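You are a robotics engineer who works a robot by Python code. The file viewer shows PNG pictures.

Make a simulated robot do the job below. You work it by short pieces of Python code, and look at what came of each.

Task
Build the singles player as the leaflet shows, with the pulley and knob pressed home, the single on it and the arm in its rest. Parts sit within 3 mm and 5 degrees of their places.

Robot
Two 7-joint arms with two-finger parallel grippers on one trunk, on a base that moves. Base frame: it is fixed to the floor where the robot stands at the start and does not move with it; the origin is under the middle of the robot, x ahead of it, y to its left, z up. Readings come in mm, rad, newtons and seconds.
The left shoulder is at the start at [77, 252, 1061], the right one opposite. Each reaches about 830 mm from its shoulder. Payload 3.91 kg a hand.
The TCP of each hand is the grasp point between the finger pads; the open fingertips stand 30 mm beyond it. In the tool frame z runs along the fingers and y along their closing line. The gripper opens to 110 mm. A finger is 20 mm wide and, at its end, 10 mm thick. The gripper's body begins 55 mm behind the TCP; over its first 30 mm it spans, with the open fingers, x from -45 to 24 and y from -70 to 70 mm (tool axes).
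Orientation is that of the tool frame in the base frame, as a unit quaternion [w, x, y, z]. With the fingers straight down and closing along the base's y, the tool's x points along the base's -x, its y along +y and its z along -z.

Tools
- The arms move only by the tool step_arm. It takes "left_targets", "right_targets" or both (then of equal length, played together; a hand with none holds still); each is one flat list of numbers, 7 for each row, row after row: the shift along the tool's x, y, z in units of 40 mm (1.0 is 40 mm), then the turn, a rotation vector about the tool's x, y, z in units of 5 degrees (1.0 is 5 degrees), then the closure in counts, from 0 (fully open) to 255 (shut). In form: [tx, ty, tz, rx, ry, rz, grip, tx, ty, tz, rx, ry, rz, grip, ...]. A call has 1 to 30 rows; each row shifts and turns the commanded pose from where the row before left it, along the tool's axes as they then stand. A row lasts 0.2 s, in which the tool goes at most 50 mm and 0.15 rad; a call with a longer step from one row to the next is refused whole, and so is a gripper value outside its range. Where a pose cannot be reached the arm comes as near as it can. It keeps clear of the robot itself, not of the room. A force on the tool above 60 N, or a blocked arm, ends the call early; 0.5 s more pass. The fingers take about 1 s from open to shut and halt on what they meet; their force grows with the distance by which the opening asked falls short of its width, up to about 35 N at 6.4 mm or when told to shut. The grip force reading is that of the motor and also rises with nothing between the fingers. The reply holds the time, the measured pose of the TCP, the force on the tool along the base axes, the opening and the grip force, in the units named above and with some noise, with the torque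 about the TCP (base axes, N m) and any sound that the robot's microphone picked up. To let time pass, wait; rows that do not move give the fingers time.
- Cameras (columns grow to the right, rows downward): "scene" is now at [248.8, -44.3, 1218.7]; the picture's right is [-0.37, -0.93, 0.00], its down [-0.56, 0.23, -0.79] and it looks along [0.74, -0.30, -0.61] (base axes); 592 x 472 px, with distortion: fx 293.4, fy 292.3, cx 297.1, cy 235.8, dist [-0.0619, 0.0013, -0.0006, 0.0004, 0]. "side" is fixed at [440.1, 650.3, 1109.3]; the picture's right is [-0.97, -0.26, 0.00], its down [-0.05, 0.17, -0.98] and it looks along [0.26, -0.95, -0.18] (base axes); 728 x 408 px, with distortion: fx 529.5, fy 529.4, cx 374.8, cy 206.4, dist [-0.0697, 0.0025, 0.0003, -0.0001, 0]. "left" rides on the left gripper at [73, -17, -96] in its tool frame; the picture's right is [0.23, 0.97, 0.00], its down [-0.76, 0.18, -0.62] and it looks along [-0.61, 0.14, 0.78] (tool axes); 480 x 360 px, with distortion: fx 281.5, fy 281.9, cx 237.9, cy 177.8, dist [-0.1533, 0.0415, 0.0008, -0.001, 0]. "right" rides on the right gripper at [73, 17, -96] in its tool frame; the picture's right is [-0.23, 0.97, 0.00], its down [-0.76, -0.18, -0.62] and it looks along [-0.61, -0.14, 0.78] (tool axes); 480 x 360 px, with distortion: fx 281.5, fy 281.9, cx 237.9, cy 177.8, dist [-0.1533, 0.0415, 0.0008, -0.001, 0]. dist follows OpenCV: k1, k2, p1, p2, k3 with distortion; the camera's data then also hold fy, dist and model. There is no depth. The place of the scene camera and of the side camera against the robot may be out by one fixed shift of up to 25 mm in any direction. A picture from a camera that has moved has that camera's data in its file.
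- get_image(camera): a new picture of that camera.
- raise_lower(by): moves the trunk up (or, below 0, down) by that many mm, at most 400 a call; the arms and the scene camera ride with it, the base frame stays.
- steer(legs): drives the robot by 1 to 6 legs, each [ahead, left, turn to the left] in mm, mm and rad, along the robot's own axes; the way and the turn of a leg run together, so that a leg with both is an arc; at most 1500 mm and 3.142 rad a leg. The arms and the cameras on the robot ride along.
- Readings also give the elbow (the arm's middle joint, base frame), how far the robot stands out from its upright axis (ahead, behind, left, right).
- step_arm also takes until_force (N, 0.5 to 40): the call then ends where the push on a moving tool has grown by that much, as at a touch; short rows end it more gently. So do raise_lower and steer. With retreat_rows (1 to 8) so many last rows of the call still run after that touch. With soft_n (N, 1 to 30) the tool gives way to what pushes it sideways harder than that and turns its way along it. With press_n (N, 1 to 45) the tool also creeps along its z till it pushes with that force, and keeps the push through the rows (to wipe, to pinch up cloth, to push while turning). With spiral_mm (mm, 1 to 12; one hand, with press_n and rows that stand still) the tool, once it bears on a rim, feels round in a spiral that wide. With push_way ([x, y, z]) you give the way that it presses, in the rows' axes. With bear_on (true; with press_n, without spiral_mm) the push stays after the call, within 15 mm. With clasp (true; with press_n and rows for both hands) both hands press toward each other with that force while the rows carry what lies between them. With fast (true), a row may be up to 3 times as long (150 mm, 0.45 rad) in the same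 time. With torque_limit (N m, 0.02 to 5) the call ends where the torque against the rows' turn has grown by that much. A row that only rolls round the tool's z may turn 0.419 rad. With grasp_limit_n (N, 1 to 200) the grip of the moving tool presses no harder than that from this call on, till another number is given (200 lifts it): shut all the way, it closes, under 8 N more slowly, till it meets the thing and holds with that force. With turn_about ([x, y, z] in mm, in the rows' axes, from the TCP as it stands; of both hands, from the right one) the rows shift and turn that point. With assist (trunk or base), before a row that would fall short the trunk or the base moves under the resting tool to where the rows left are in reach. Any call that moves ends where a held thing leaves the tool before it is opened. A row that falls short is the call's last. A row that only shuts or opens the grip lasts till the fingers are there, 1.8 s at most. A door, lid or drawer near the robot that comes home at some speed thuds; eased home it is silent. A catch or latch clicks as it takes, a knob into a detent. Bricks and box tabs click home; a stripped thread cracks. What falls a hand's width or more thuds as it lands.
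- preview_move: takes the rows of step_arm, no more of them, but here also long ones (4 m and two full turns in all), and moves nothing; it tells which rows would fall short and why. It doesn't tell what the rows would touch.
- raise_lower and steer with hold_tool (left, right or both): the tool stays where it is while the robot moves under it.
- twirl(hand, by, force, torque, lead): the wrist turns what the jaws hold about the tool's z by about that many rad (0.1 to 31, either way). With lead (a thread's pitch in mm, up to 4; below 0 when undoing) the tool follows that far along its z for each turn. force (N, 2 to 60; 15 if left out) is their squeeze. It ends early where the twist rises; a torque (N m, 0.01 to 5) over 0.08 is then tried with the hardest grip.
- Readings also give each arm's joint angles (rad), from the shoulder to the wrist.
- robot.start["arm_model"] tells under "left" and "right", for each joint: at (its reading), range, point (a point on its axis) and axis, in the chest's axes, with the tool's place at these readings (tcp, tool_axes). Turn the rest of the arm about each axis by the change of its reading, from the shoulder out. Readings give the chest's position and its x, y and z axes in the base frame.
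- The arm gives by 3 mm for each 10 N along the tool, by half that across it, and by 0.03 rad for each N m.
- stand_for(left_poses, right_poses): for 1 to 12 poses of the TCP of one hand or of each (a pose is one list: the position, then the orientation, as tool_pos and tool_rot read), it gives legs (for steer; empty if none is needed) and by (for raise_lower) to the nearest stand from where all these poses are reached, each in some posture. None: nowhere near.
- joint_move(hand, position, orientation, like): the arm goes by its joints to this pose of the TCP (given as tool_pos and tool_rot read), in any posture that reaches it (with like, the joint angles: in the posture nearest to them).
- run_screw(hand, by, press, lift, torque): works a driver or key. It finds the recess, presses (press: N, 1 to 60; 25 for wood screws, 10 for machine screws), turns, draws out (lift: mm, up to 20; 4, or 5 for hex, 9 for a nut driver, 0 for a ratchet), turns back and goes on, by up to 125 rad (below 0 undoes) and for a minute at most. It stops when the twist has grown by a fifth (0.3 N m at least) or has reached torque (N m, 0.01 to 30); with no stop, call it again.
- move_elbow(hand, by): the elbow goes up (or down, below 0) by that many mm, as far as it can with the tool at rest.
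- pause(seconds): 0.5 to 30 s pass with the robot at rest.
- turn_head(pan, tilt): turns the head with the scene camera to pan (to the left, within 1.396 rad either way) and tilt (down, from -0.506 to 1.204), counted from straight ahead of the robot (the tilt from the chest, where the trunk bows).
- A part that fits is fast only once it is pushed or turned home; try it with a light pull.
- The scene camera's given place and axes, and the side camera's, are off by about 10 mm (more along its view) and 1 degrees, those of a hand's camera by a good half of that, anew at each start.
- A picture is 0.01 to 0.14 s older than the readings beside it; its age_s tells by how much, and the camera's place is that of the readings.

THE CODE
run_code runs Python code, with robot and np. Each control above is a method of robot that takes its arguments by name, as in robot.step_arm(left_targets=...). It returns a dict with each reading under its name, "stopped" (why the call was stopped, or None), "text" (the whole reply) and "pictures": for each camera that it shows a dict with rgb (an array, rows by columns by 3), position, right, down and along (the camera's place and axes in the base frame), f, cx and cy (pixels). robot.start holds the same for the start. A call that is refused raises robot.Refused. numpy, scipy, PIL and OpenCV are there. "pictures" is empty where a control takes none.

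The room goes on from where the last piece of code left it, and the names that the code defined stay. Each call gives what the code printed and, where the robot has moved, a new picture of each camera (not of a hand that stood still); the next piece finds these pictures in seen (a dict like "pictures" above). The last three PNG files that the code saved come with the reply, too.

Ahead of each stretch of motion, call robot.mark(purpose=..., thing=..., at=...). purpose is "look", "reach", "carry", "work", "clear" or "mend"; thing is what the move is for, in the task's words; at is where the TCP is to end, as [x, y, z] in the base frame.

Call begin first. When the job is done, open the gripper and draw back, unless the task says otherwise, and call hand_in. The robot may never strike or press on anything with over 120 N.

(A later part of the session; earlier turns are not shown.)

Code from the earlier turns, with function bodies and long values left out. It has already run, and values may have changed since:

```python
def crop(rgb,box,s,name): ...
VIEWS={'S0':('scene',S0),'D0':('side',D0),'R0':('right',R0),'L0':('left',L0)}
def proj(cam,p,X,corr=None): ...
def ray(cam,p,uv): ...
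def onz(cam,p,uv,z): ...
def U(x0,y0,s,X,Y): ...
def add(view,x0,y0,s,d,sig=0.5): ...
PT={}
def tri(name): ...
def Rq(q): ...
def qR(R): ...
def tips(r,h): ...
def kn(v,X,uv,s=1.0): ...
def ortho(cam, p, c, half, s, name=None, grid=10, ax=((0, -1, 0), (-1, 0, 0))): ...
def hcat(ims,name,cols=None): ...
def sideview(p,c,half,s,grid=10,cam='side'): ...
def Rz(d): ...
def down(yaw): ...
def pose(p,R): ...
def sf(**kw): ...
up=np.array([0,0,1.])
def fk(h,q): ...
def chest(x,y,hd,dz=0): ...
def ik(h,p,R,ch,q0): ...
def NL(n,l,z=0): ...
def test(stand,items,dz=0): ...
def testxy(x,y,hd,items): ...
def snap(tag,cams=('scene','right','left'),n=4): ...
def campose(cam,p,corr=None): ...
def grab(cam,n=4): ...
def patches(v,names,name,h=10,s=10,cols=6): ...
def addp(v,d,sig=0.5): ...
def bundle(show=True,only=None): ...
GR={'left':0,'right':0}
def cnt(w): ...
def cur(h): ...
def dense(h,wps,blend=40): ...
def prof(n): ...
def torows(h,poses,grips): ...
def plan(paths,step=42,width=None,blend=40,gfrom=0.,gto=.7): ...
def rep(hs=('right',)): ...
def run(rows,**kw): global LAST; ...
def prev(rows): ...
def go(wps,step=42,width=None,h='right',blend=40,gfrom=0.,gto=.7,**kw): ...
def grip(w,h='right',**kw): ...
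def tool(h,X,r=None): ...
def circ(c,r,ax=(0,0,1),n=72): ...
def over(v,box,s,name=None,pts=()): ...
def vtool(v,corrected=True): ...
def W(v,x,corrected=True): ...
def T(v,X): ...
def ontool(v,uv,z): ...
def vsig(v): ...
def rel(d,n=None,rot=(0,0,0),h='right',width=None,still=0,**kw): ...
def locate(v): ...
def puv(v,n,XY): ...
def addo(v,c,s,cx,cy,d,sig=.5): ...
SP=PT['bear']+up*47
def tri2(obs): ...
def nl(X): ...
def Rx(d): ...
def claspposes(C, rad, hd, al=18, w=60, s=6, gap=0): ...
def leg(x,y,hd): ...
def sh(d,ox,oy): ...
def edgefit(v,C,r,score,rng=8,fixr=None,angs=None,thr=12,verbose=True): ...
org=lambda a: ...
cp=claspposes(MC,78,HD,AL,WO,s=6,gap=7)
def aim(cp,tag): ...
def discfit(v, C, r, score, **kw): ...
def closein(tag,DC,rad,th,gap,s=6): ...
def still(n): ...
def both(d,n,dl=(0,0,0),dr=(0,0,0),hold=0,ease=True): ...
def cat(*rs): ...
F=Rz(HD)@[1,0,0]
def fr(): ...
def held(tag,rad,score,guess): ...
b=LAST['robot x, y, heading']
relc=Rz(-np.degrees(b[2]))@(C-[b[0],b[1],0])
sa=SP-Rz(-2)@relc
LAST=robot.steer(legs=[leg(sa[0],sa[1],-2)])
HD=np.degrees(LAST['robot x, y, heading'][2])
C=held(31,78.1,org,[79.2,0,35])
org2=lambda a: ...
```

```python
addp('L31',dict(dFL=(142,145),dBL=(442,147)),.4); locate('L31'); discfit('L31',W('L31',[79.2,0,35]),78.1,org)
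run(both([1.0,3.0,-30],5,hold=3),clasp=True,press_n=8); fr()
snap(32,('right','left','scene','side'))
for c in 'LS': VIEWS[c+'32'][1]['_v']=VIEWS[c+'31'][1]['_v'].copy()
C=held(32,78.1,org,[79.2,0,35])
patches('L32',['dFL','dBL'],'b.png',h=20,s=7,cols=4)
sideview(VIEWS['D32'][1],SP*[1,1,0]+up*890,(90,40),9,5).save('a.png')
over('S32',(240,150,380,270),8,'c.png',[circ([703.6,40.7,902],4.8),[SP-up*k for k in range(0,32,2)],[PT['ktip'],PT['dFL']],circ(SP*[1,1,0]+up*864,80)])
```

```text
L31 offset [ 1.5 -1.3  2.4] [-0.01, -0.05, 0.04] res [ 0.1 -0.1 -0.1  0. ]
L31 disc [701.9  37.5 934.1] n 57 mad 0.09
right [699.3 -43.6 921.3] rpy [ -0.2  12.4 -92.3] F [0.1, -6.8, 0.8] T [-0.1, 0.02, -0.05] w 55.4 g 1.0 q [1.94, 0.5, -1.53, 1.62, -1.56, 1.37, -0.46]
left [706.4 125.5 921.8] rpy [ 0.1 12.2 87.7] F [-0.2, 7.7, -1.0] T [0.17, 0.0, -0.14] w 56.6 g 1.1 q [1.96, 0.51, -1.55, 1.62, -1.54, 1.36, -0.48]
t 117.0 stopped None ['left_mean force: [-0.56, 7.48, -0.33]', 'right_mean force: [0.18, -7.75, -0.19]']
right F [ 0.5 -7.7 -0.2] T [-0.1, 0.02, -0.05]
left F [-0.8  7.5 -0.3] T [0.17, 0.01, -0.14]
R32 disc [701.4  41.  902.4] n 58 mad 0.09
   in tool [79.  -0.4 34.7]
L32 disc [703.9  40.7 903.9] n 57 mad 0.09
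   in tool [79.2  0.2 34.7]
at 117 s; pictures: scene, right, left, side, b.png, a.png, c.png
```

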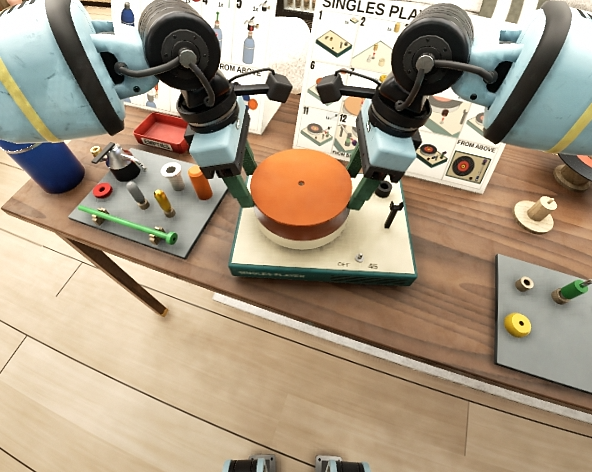

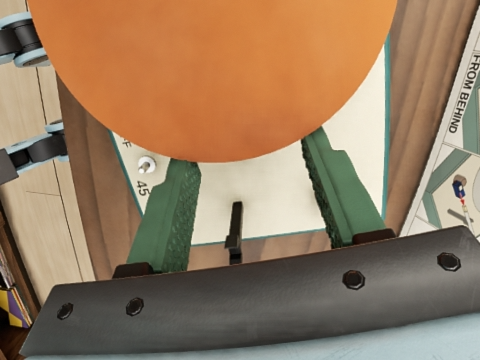

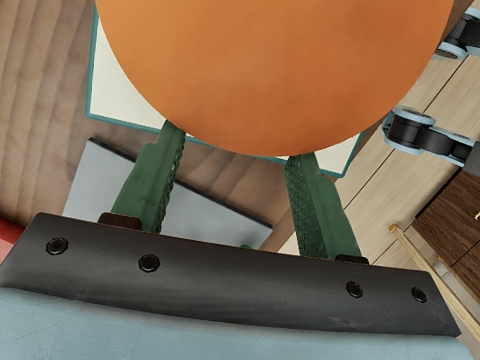

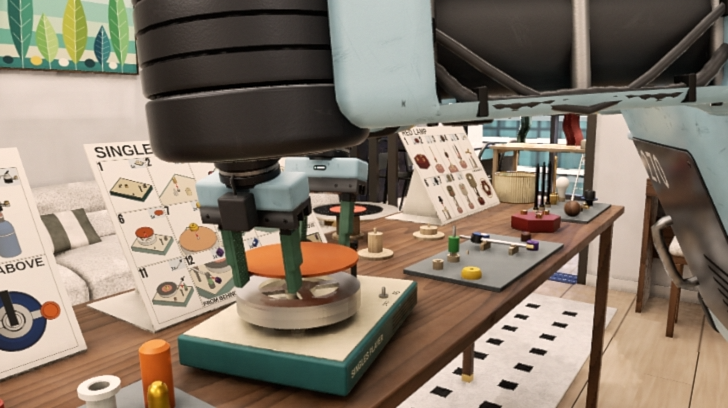

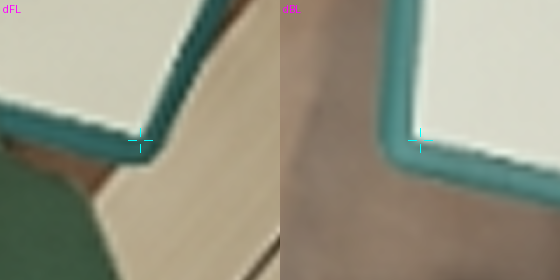

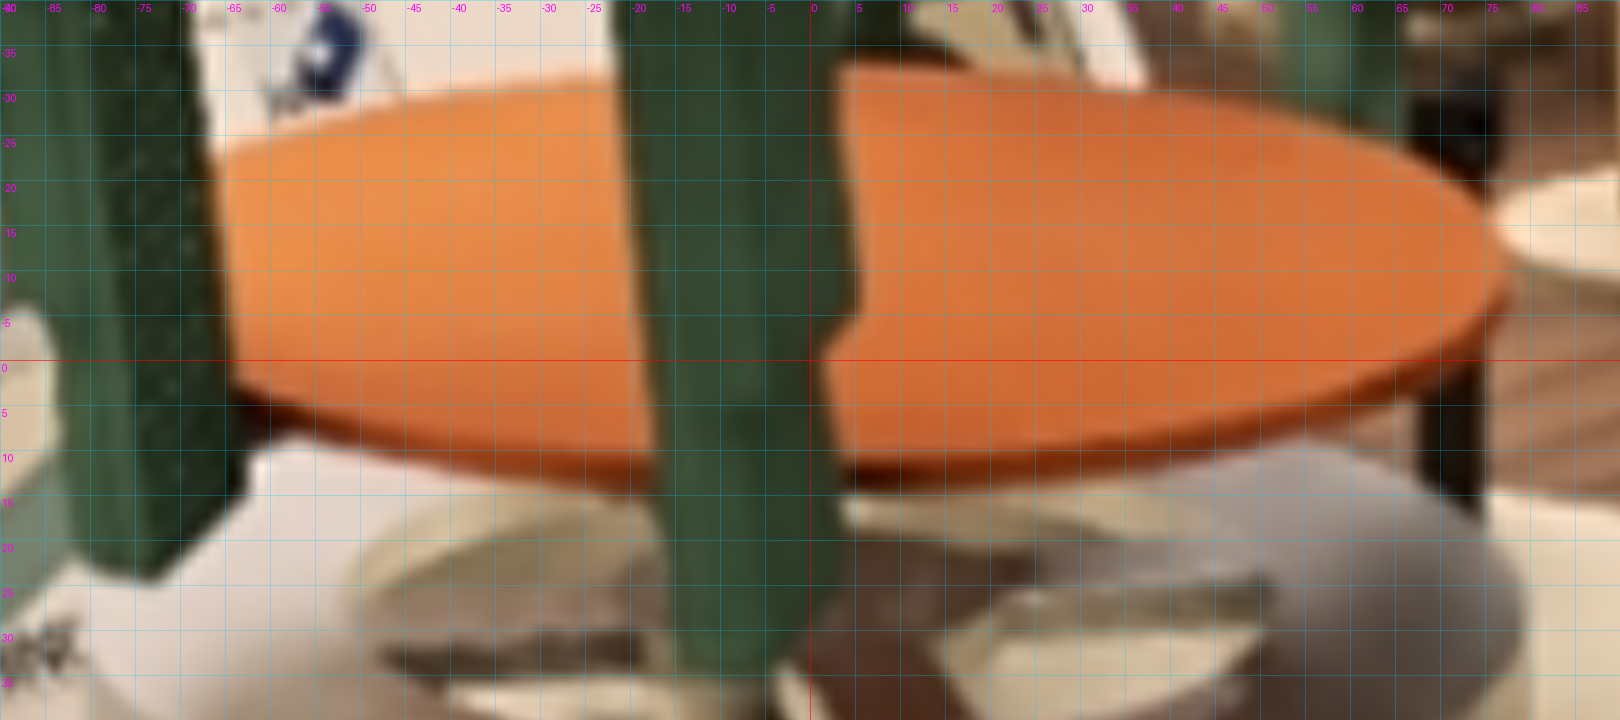

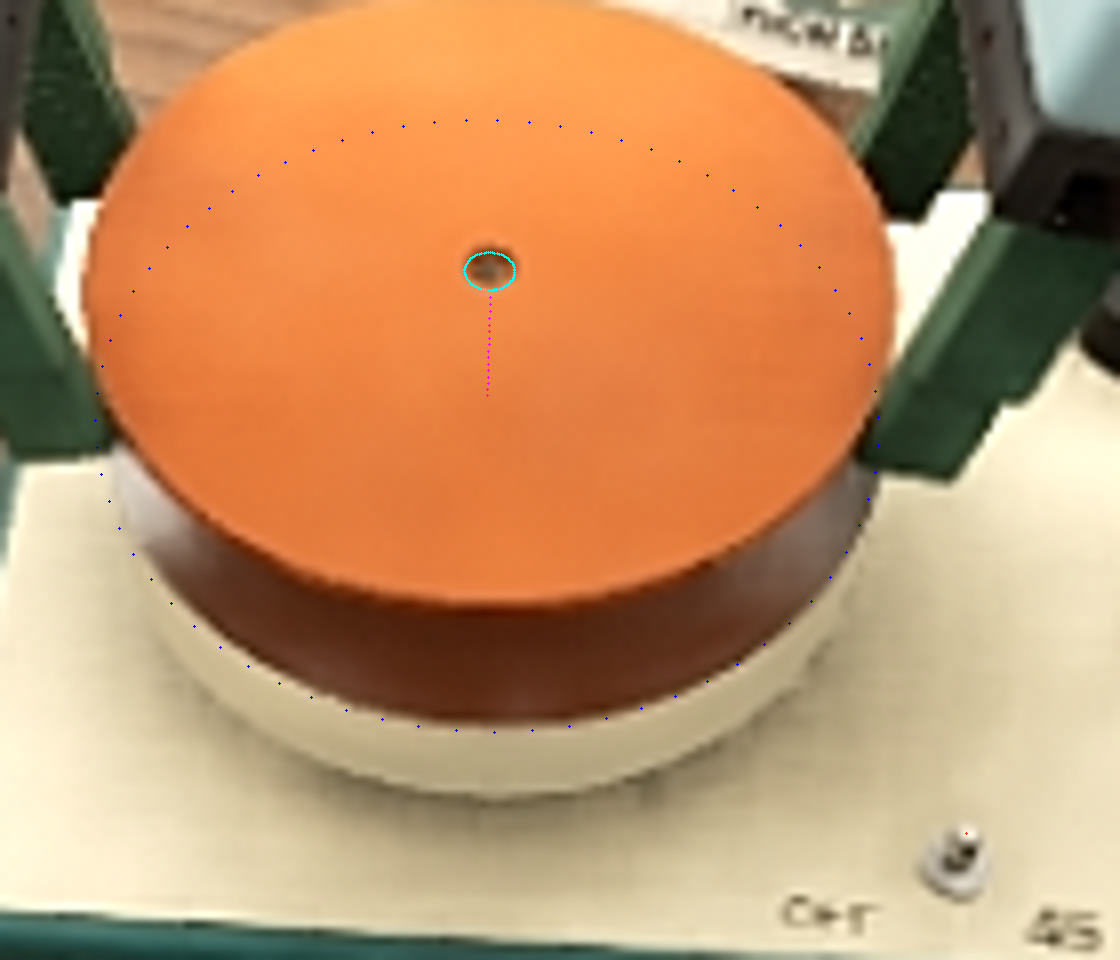

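```python
run(both([0,0,-11],5,hold=2,ease=False),clasp=True,press_n=8); fr()
snap(33,('right','left','scene'))
for c in 'LS': VIEWS[c+'33'][1]['_v']=VIEWS[c+'31'][1]['_v'].copy()
C=held(33,78.1,org,[79.2,0,35])
over('S33',(270,160,340,220),10,'c.png')
```

```text
right [699.2 -44.5 909.5] rpy [ -0.1  12.3 -92.5] F [0.3, -6.8, 0.0] T [-0.15, 0.02, -0.05] w 55.4 g 0.7 q [1.92, 0.5, -1.54, 1.61, -1.57, 1.36, -0.46]
left [707.4 125.6 909.4] rpy [ 0.1 12.3 87.6] F [-1.0, 8.5, -0.4] T [0.15, 0.01, -0.13] w 56.6 g 0.8 q [1.94, 0.51, -1.56, 1.61, -1.56, 1.35, -0.49]
t 118.5 stopped None ['left_mean force: [-0.89, 7.76, -0.48]', 'right_mean force: [1.08, -8.07, -0.06]']
right F [ 1.4 -8.  -0.1] T [-0.15, 0.01, -0.05]
left F [-1.2  7.7 -0.5] T [0.15, 0.02, -0.13]
R33 disc [703.   39.9 892.6] n 58 mad 0.02
   in tool [78.6 -0.3 35.1]
L33 disc [702.4  40.2 893.4] n 57 mad 0.09
   in tool [79.4  0.3 34.5]
at 119 s; pictures: scene, right, left, side, c.png
```

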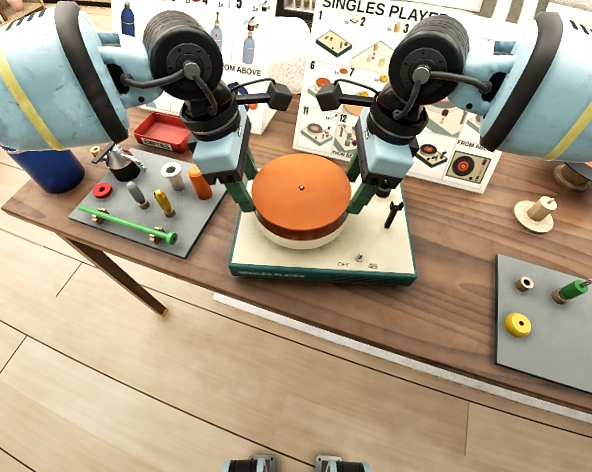

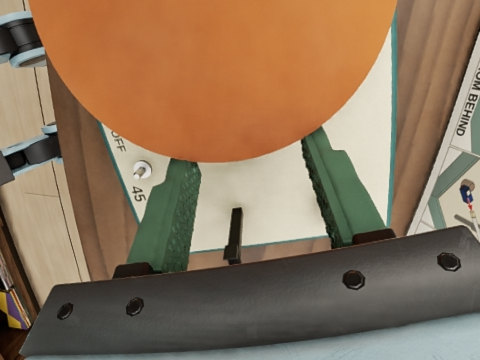

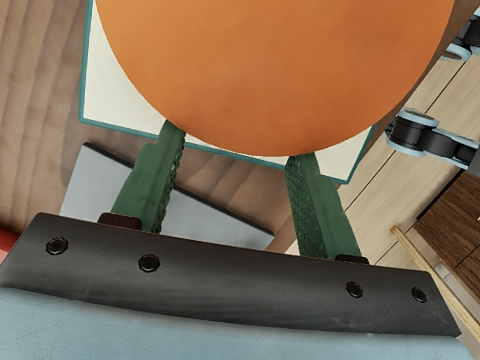

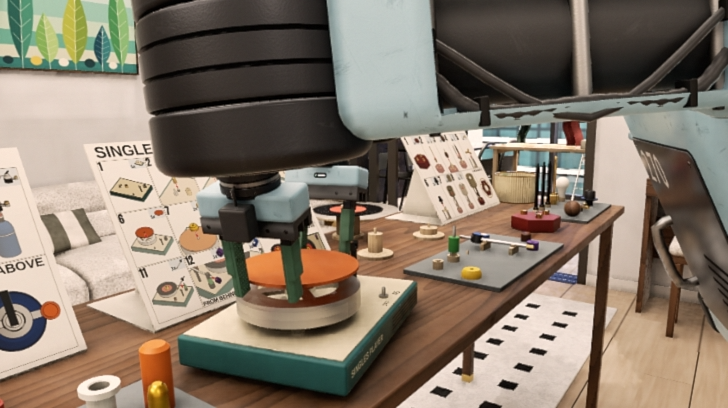

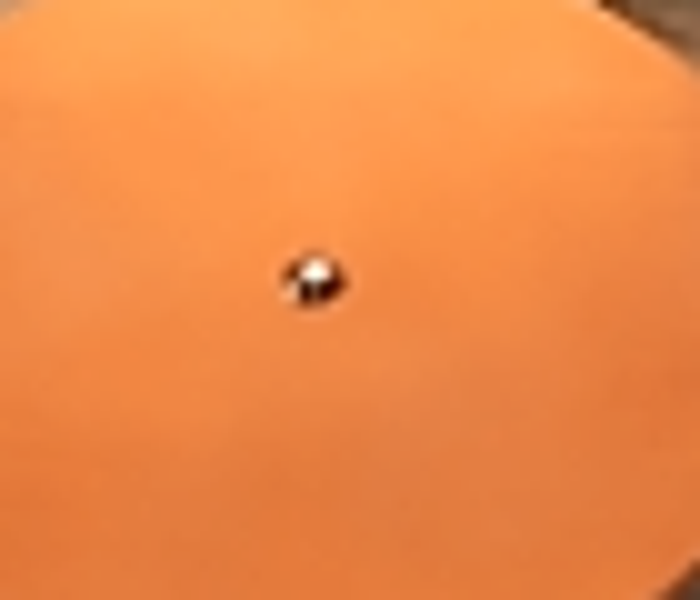

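```python
run(both([0,0,-14.5],5,hold=1),clasp=True,press_n=6); fr()
Lf=Rz(HD)@[0,1,0]
robot.mark(purpose='clear',thing='mat',at=(cur('right')[0]-10*Lf).tolist())
run(cat(both([0,0,0],5,dl=4*Lf,dr=-4*Lf,ease=False),both([0,0,2],2,dl=6*Lf,dr=-6*Lf,ease=False,hold=1)))
snap(34,('right','left','scene','side'))
sideview(VIEWS['D34'][1],SP*[1,1,0]+up*870,(90,40),9,5).save('a.png')
```

```text
right [700.2 -44.7 895.9] rpy [ -0.1  12.5 -92.4] F [0.4, -6.4, 0.8] T [-0.1, 0.0, -0.03] w 55.4 g 0.5 q [1.9, 0.5, -1.55, 1.61, -1.59, 1.34, -0.47]
left [706.4 125.6 894.6] rpy [ 0.1 12.4 87.6] F [-0.4, 6.1, -0.6] T [0.14, 0.03, -0.11] w 56.6 g 1.1 q [1.91, 0.51, -1.57, 1.61, -1.58, 1.32, -0.49]
t 120.2 stopped None []
right F [ 0.6 -6.4  0.8] T [-0.1, -0.0, -0.03]
left F [-0.6  6.1 -0.6] T [0.14, 0.04, -0.11]
right [699.2 -52.2 897.2] rpy [  0.   12.9 -92. ] F [0.2, 0.7, -0.3] T [0.01, -0.02, 0.02] w 54.8 g 0.0 q [1.9, 0.52, -1.54, 1.62, -1.59, 1.34, -0.49]
left [705.3 134.8 896.8] rpy [-0.  12.8 87.8] F [-0.6, 0.3, -0.4] T [-0.04, -0.02, 0.0] w 56.5 g 0.1 q [1.91, 0.54, -1.56, 1.62, -1.57, 1.32, -0.5]
t 122.2 stopped None []
at 122 s; pictures: scene, right, left, side, a.png
```

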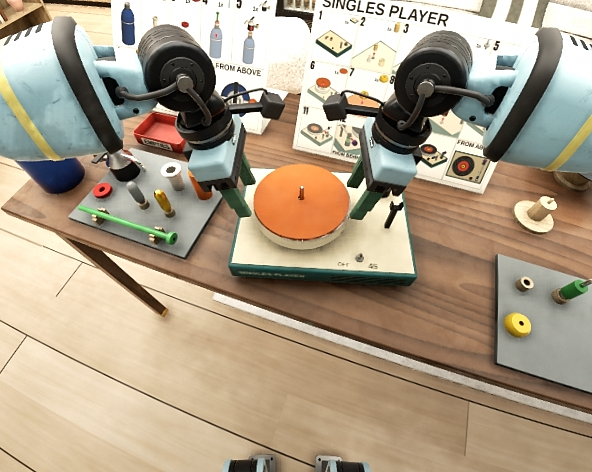

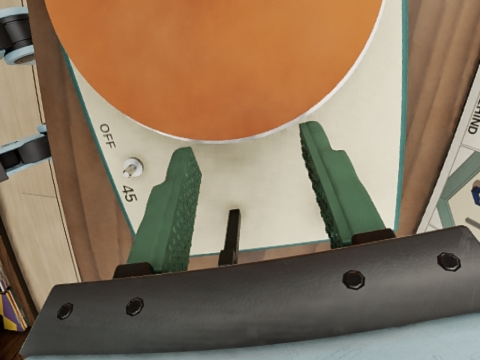

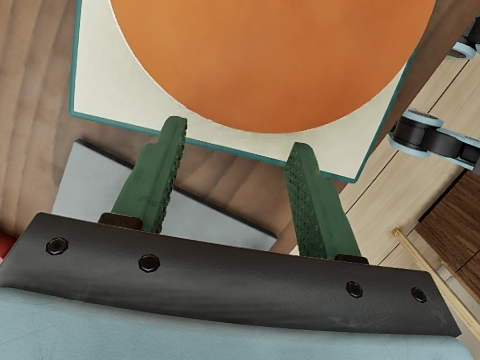

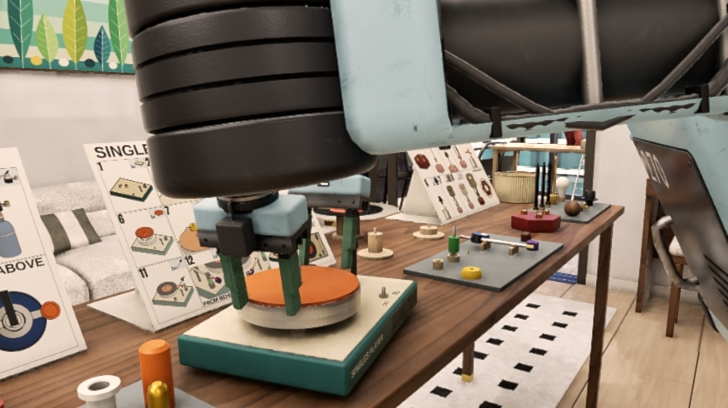

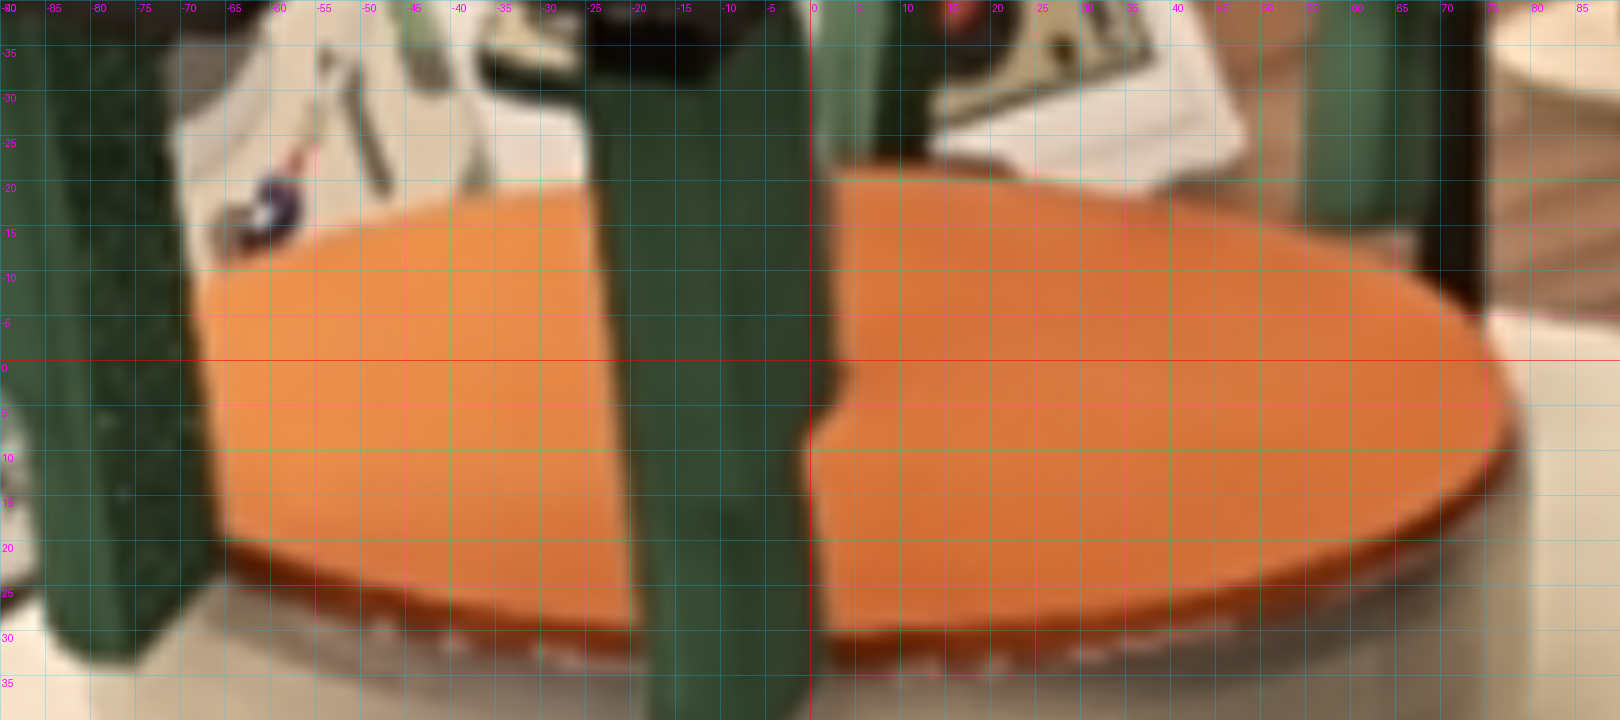

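```python
p,R=cur('right'); pl,Rl=cur('left')
tg=PT['yel']*[1,1,0]+up*856
robot.mark(purpose='reach',thing='adapter',at=(tg-up*37).tolist())
rows=plan({'right':[(p+up*85,R),(tg+up*110,down(-36)),(tg,down(-32))],'left':[(pl+up*60+Lf*10,Rl),(pl+up*120+Lf*140,Rl)]},width={'right':54},blend=45)
prev(rows); run(rows)
LAST=robot.pause(seconds=0.5)
snap(35,('right','side','scene'))
patches('R35',['yel','pitip','peg','tFL','tBL','afront','hub','pur','dFR'],'a.png',h=25,s=7,cols=4)
```

```text
15 rows: every row is in reach
right [ 506.2 -296.2  853.6] rpy [  0.    0.3 -31.9] F [0.2, 0.9, -0.1] T [-0.02, 0.0, -0.03] w 54.8 g 0.1 q [1.72, 1.38, -1.58, 2.32, -1.83, 1.38, -1.65]
left [ 712.2  276.1 1015.4] rpy [-0.  12.8 87.8] F [-0.3, -0.8, 0.2] T [0.01, 0.01, 0.02] w 56.5 g 0.0 q [2.07, 0.85, -1.44, 1.67, -1.38, 1.56, -0.74]
t 125.6 stopped None []
at 126 s; pictures: scene, right, left, side, a.png
```

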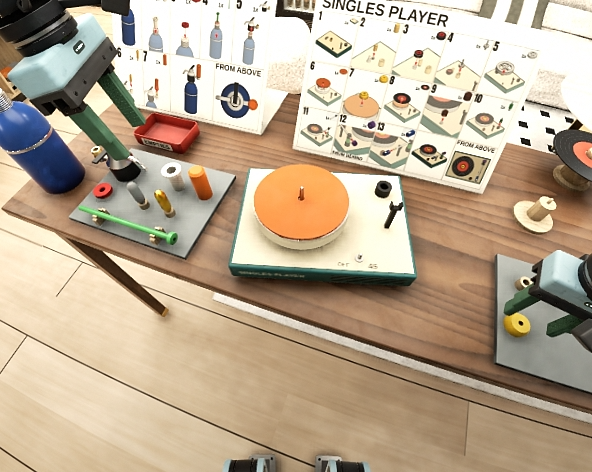

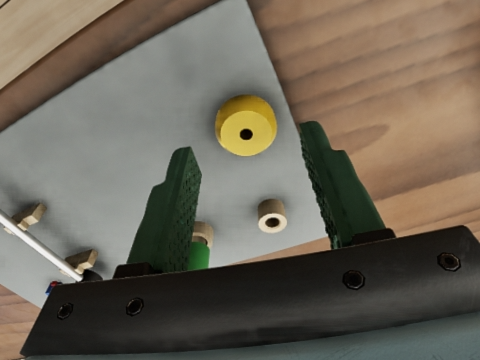

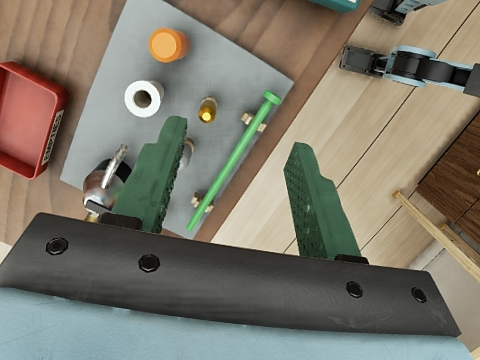

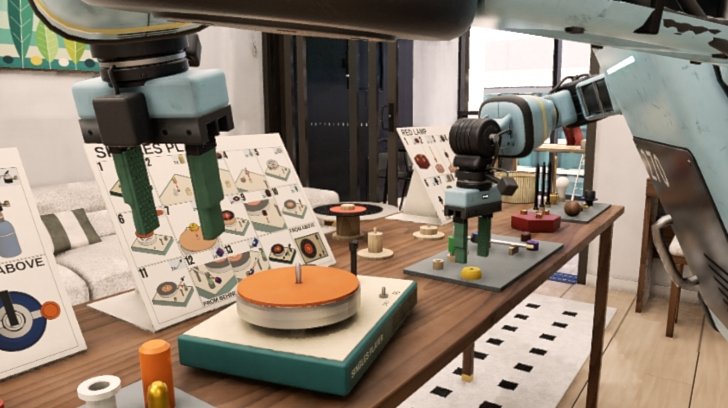

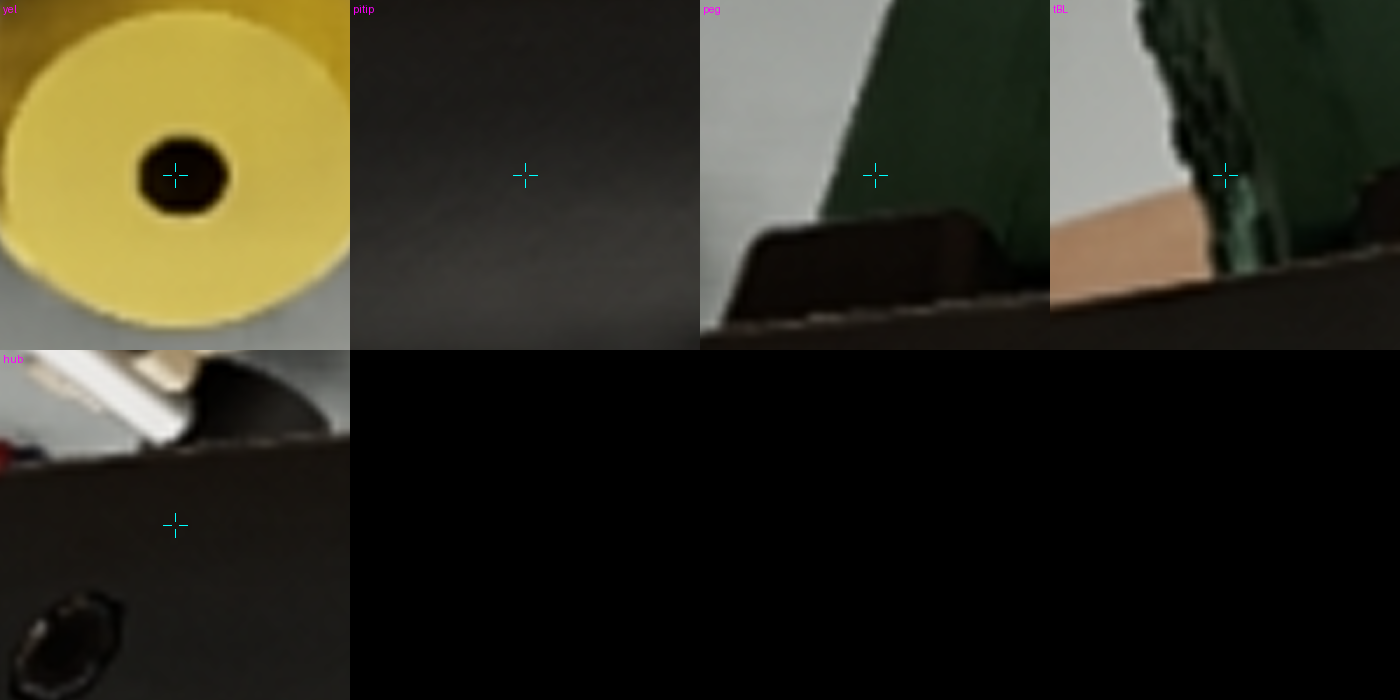

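```python
addp('R35',dict(yel=(184,176)),.4); locate('R35')
d=T('R35',PT['yel']); print(d,vtool('R35')[0])
p,R=cur('right'); tp,_=vtool('R35')
go([(p+(PT['yel']+up*16.5-tp),down(-32))],step=12,until_force=6)
grip(0,grasp_limit_n=25)
snap(36,('right',)); VIEWS['R36'][1]['_v']=VIEWS['R35'][1]['_v'].copy(); print(T('R36',PT['yel']))
hcat([ortho(*VIEWS[v],PT['yel'],25,11,grid=5) for v in('R10','R35','R36')],'a.png')
```

```text
R35 offset [-0.5 -0.5 -0.1] [-0.01, 0.01, -0.01] res [-0. -0.]
[-1.2 -0.4 49.3] [ 505.9 -295.9  851.9]
right [ 507.9 -298.6  822.9] rpy [ -0.4   0.1 -32. ] F [-0.3, 0.4, 0.0] T [-0.02, -0.01, 0.0] w 54.8 g 0.0 q [1.73, 1.35, -1.69, 2.27, -1.9, 1.31, -1.64]
t 127.9 stopped None []
right [ 507.7 -298.2  822.9] rpy [ -0.2  -0.3 -32.2] F [0.3, 0.2, -0.5] T [0.04, -0.01, -0.02] w 36.2 g 20.9 q [1.73, 1.35, -1.69, 2.28, -1.91, 1.31, -1.63]
t 129.3 stopped None ['left_mean force: [0.09, -0.09, 0.14]', 'right_mean force: [-0.15, -0.03, -0.05]']
[ 1.8 -0.  21.8]
at 129 s; pictures: scene, right, side, a.png
```

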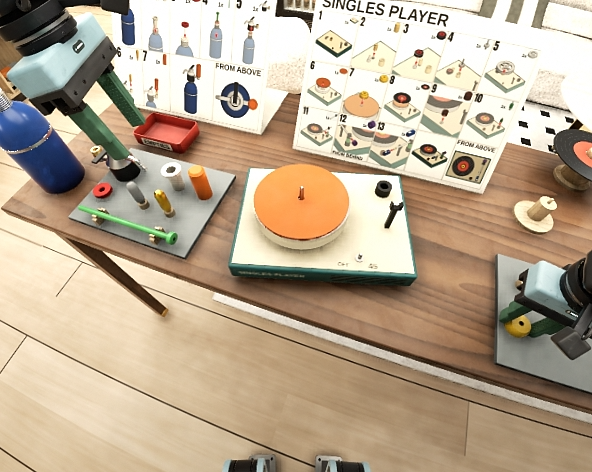

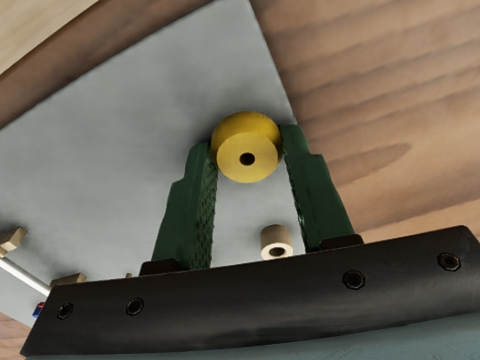

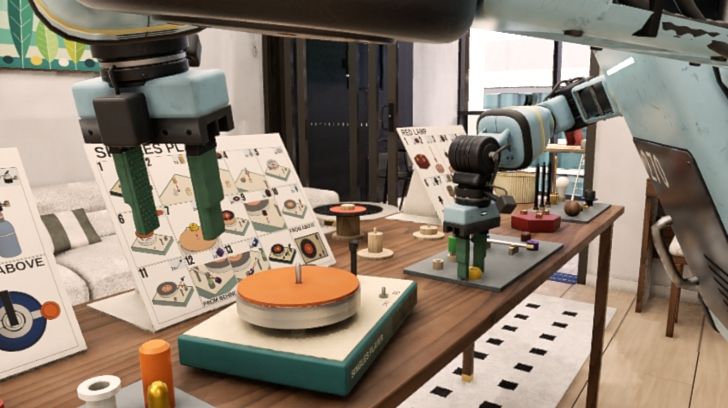

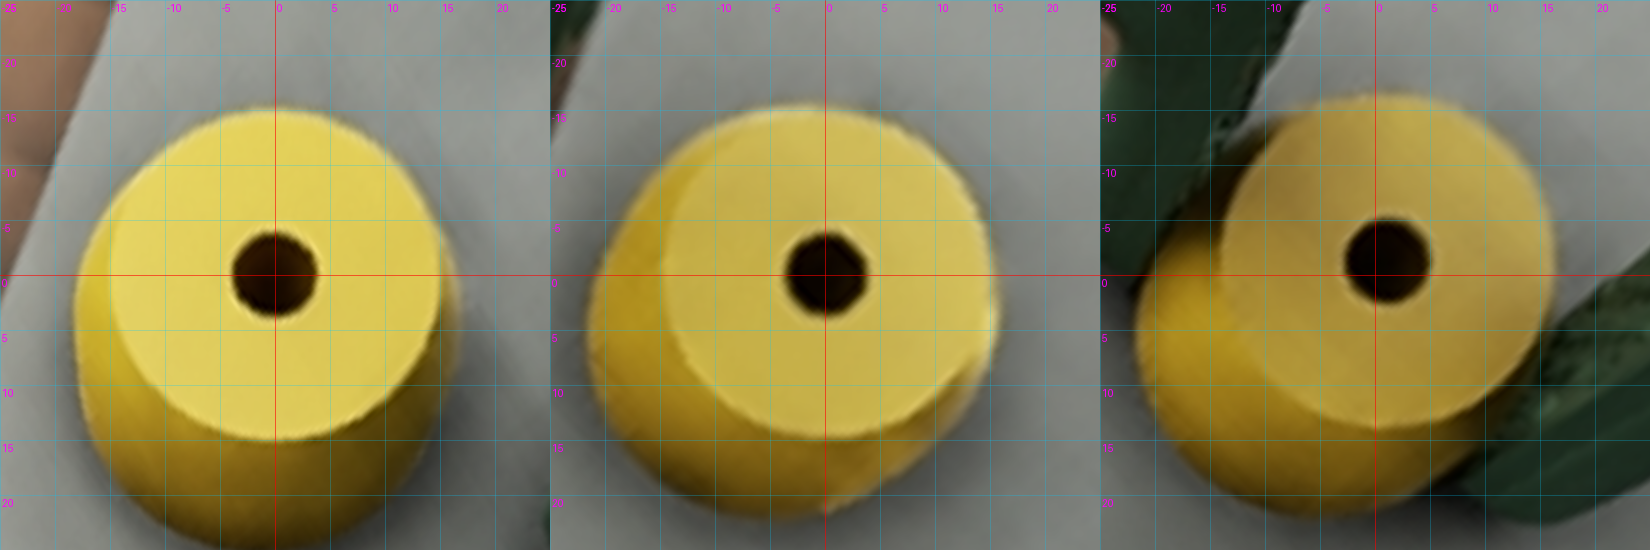

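```python
uvh=proj(*VIEWS['R36'],PT['yel']+[14/11,-12/11,0])[0]
top=ontool('R36',uvh,20.5); off=top+[0,0,16]; print(top)
Rp=down(-12); tgt=SP+up*14-Rp@off
robot.mark(purpose='carry',thing='adapter',at=(tgt-up*41).tolist())
p,R=cur('right')
go([(p+up*160,R),([tgt[0]-5,tgt[1]-10,988],down(-13)),(tgt,Rp)],blend=60,step=38)
LAST=robot.pause(seconds=0.5); print(tgt)
snap(37,('right','side','scene'))
patches('R37',['sp','dBL','sock','dBR','ktip','dFL'],'a.png',h=25,s=7,cols=4)
over('R37',(190,80,310,200),7,'b.png',[circ(W('R37',top),15),circ(W('R37',top),4),[SP-up*k for k in range(0,28,2)]])
sideview(VIEWS['D37'][1],SP,(45,45),9,5).save('c.png')
```

```text
[ 1.  -0.1 20.5]
right [703.3  43.2 944.4] rpy [ -0.    0.2 -11.8] F [0.2, 0.9, 0.0] T [-0.01, 0.0, 0.02] w 36.2 g 20.6 q [2.0, 0.15, -1.53, 1.37, -1.6, 1.6, -1.76]
t 133.3 stopped None []
[704.3  40.4 945.3]
at 134 s; pictures: scene, right, side, a.png, b.png, c.png
```

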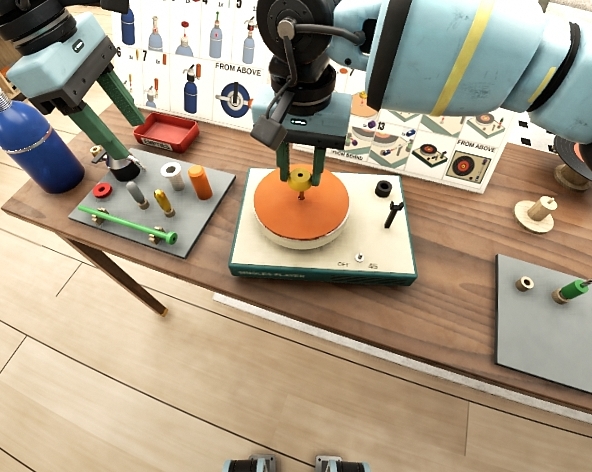

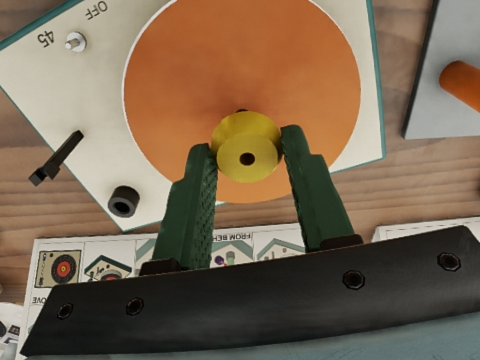

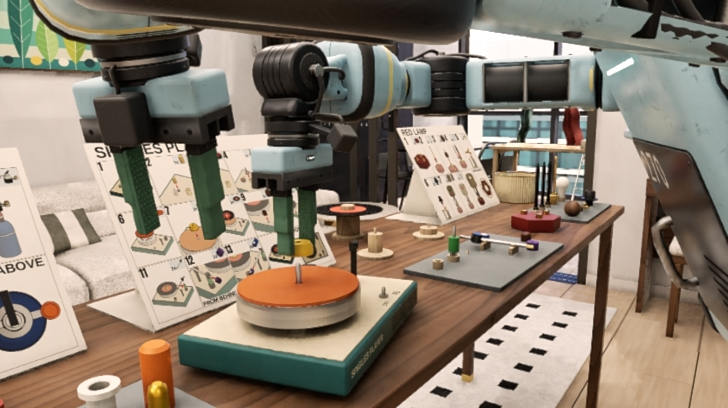

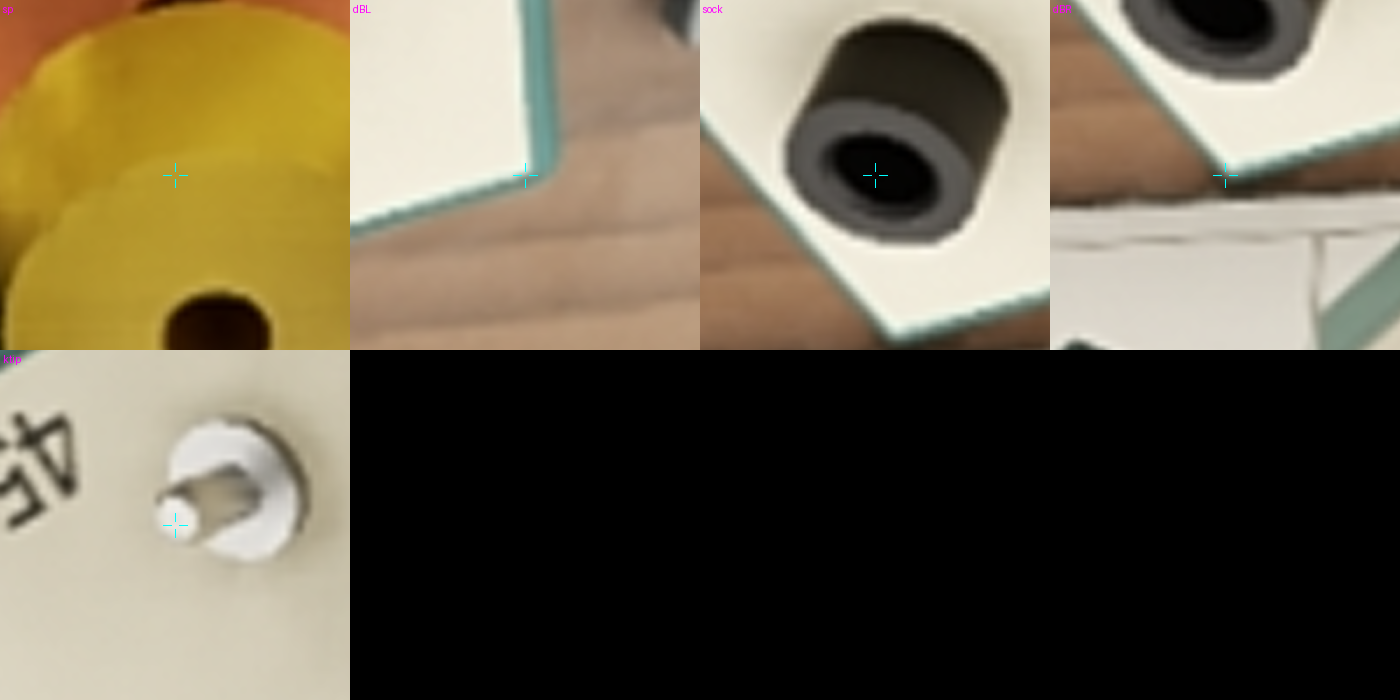

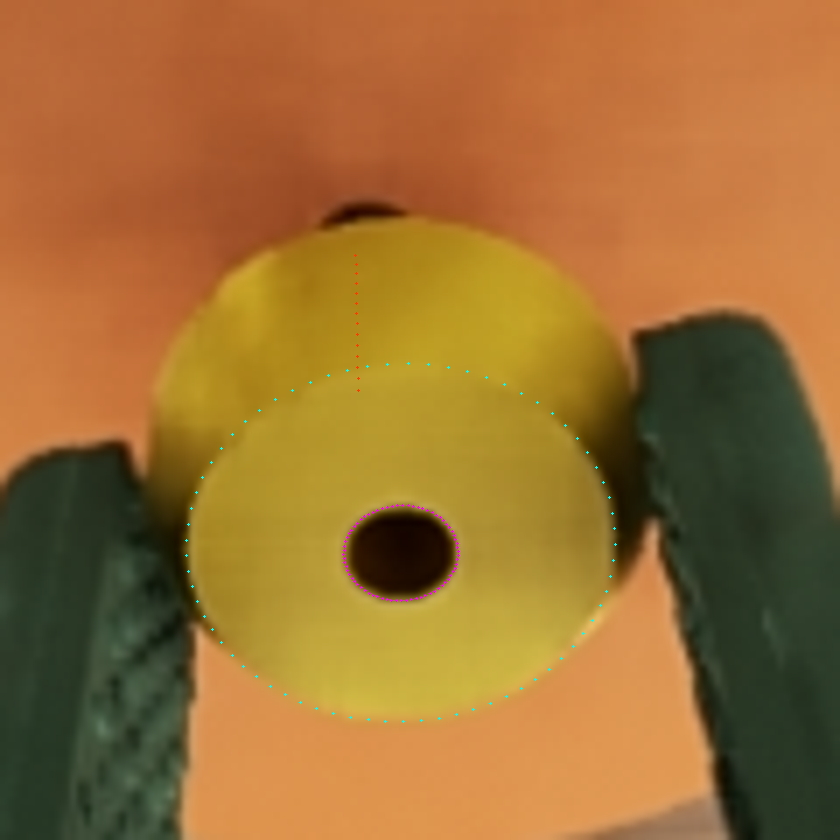

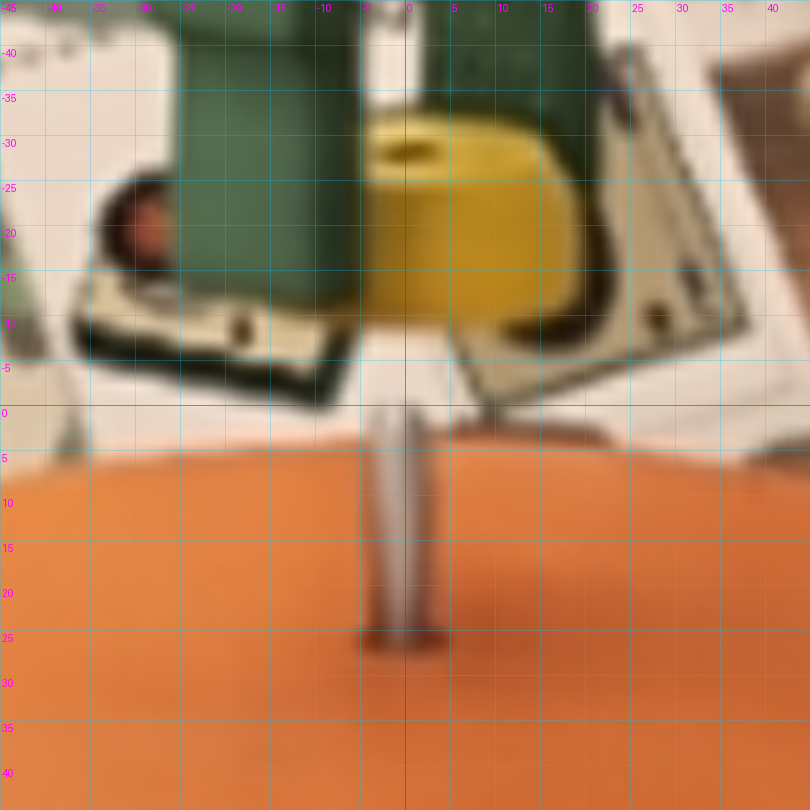

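```python
addp('R37',dict(dBL=(532,171),sock=(879,172),dBR=(1226,174),ktip=(176,519)),.4); locate('R37')
SP2=SP+[.7,.3,0]; d=T('R37',SP2)-off; print(d)
rel([d[0],d[1],d[2]-4],n=2,still=2)
snap(38,('right','side')); VIEWS['R38'][1]['_v']=VIEWS['R37'][1]['_v'].copy(); print(T('R38',SP2)-off)
patches('R38',['dBL','sock','dBR','ktip'],'a.png',h=25,s=7,cols=4)
sideview(VIEWS['D38'][1],SP,(45,35),9,5).save('c.png')
```

```text
R37 offset [ 0.4 -0.7 -0.3] [-0.01, -0.02, -0.04] res [-0.1  0.  -0.2  0.1  0.2 -0.1  0.1 -0.1]
[-2.8 -2.3 12.9]
right [705.3  40.2 936.5] rpy [ -0.    0.2 -11.8] F [0.8, 0.7, -0.2] T [-0.02, 0.0, 0.03] w 36.2 g 21.2 q [1.99, 0.16, -1.54, 1.37, -1.62, 1.58, -1.76]
t 134.7 stopped None ['left_mean force: [0.26, -0.25, -0.07]', 'right_mean force: [-0.09, -0.1, -0.48]']
[0.2 0.6 2.9]
at 135 s; pictures: scene, right, side, a.png, c.png
```

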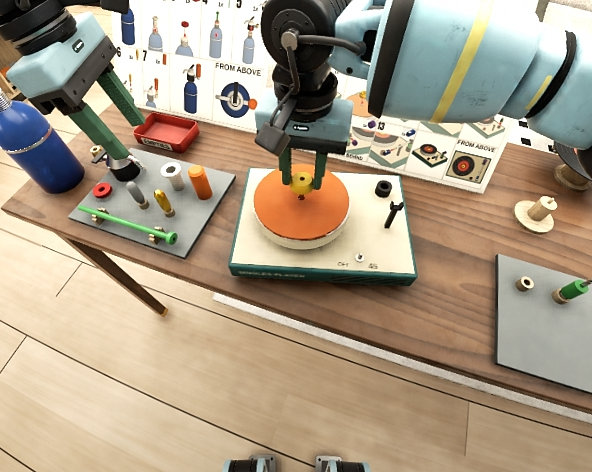

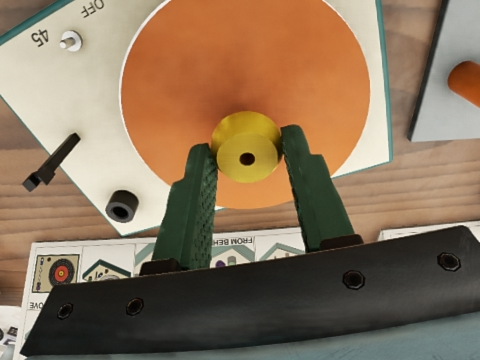

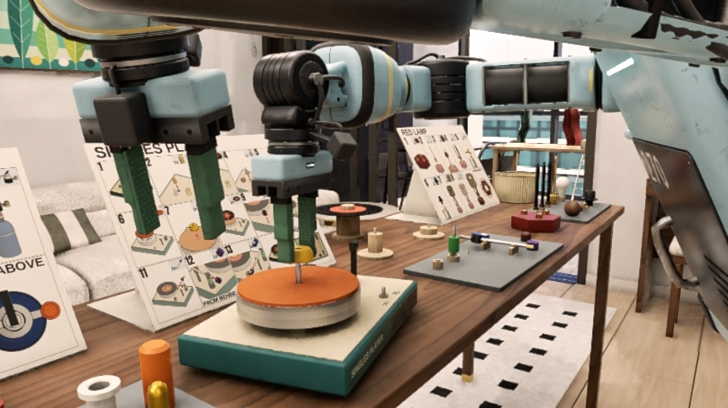

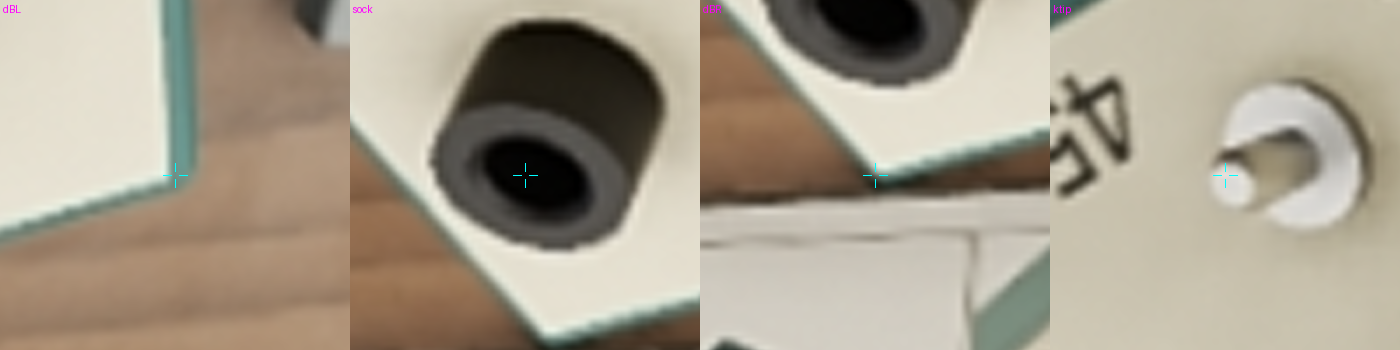

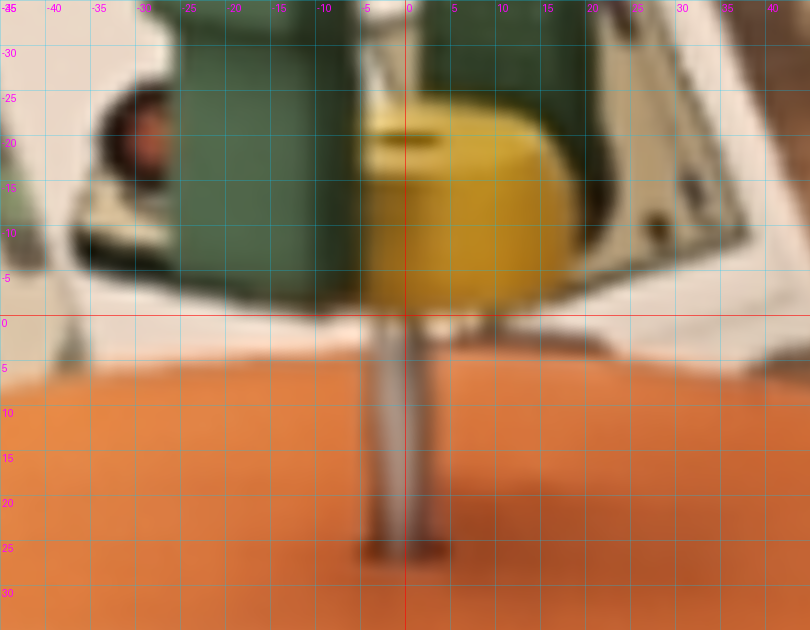

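```python
g=GR['right']
run({'right_targets':[-.6/40,.5/40,1/40,0,0,0,g]+[0,0,3.8/40,0,0,0,g]*9},until_force=5)
snap(39,('right','side'))
sideview(VIEWS['D39'][1],SP-up*15,(45,35),9,5).save('c.png')
dark=lambda a:-(a[...,0])
for z in(845,848,851):
    for v in('L26','S26','S35'):
        if v=='S35': continue
        edgefit(v,np.array([834.5,-586,z*1.]),45,lambda a:a[...,0],thr=8)
edgefit('L26',np.array([834.5,-586,848.]),87.5,dark,thr=4)
ortho(*VIEWS['L26'],[834.5,-586,848],100,4.5,'a.png')
```

```text
right [706.9  38.8 904.6] rpy [  0.1   0.2 -11.8] F [0.9, -0.1, 0.2] T [0.04, 0.0, 0.0] w 36.2 g 21.9 q [1.94, 0.16, -1.57, 1.36, -1.65, 1.54, -1.77]
t 137.5 stopped stopped in row 10 (right hand): the force on the tool changed by as much as was asked; the commanded pose now lies on the row's line, as far along as the tool got ["stopped in row 10 (right hand): the force on the tool changed by as much as was asked; the commanded pose now lies on the row's line, as far along as the tool got"]
L26 n 90 centre [ 836.6 -585.2] z 845.0 r 45.95 mad 0.09
S26 n 104 centre [ 836.4 -586.8] z 845.0 r 45.20 mad 0.47
L26 n 88 centre [ 834.4 -585.4] z 848.0 r 45.36 mad 0.08
S26 n 102 centre [ 832.9 -586.1] z 848.0 r 44.85 mad 0.46
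L26 n 86 centre [ 832.3 -585.5] z 851.0 r 44.78 mad 0.07
S26 n 102 centre [ 829.2 -585.4] z 851.0 r 44.50 mad 0.50
L26 n 58 centre [ 834.  -586.2] z 848.0 r 88.78 mad 0.30
at 138 s; pictures: scene, right, side, c.png, a.png
```

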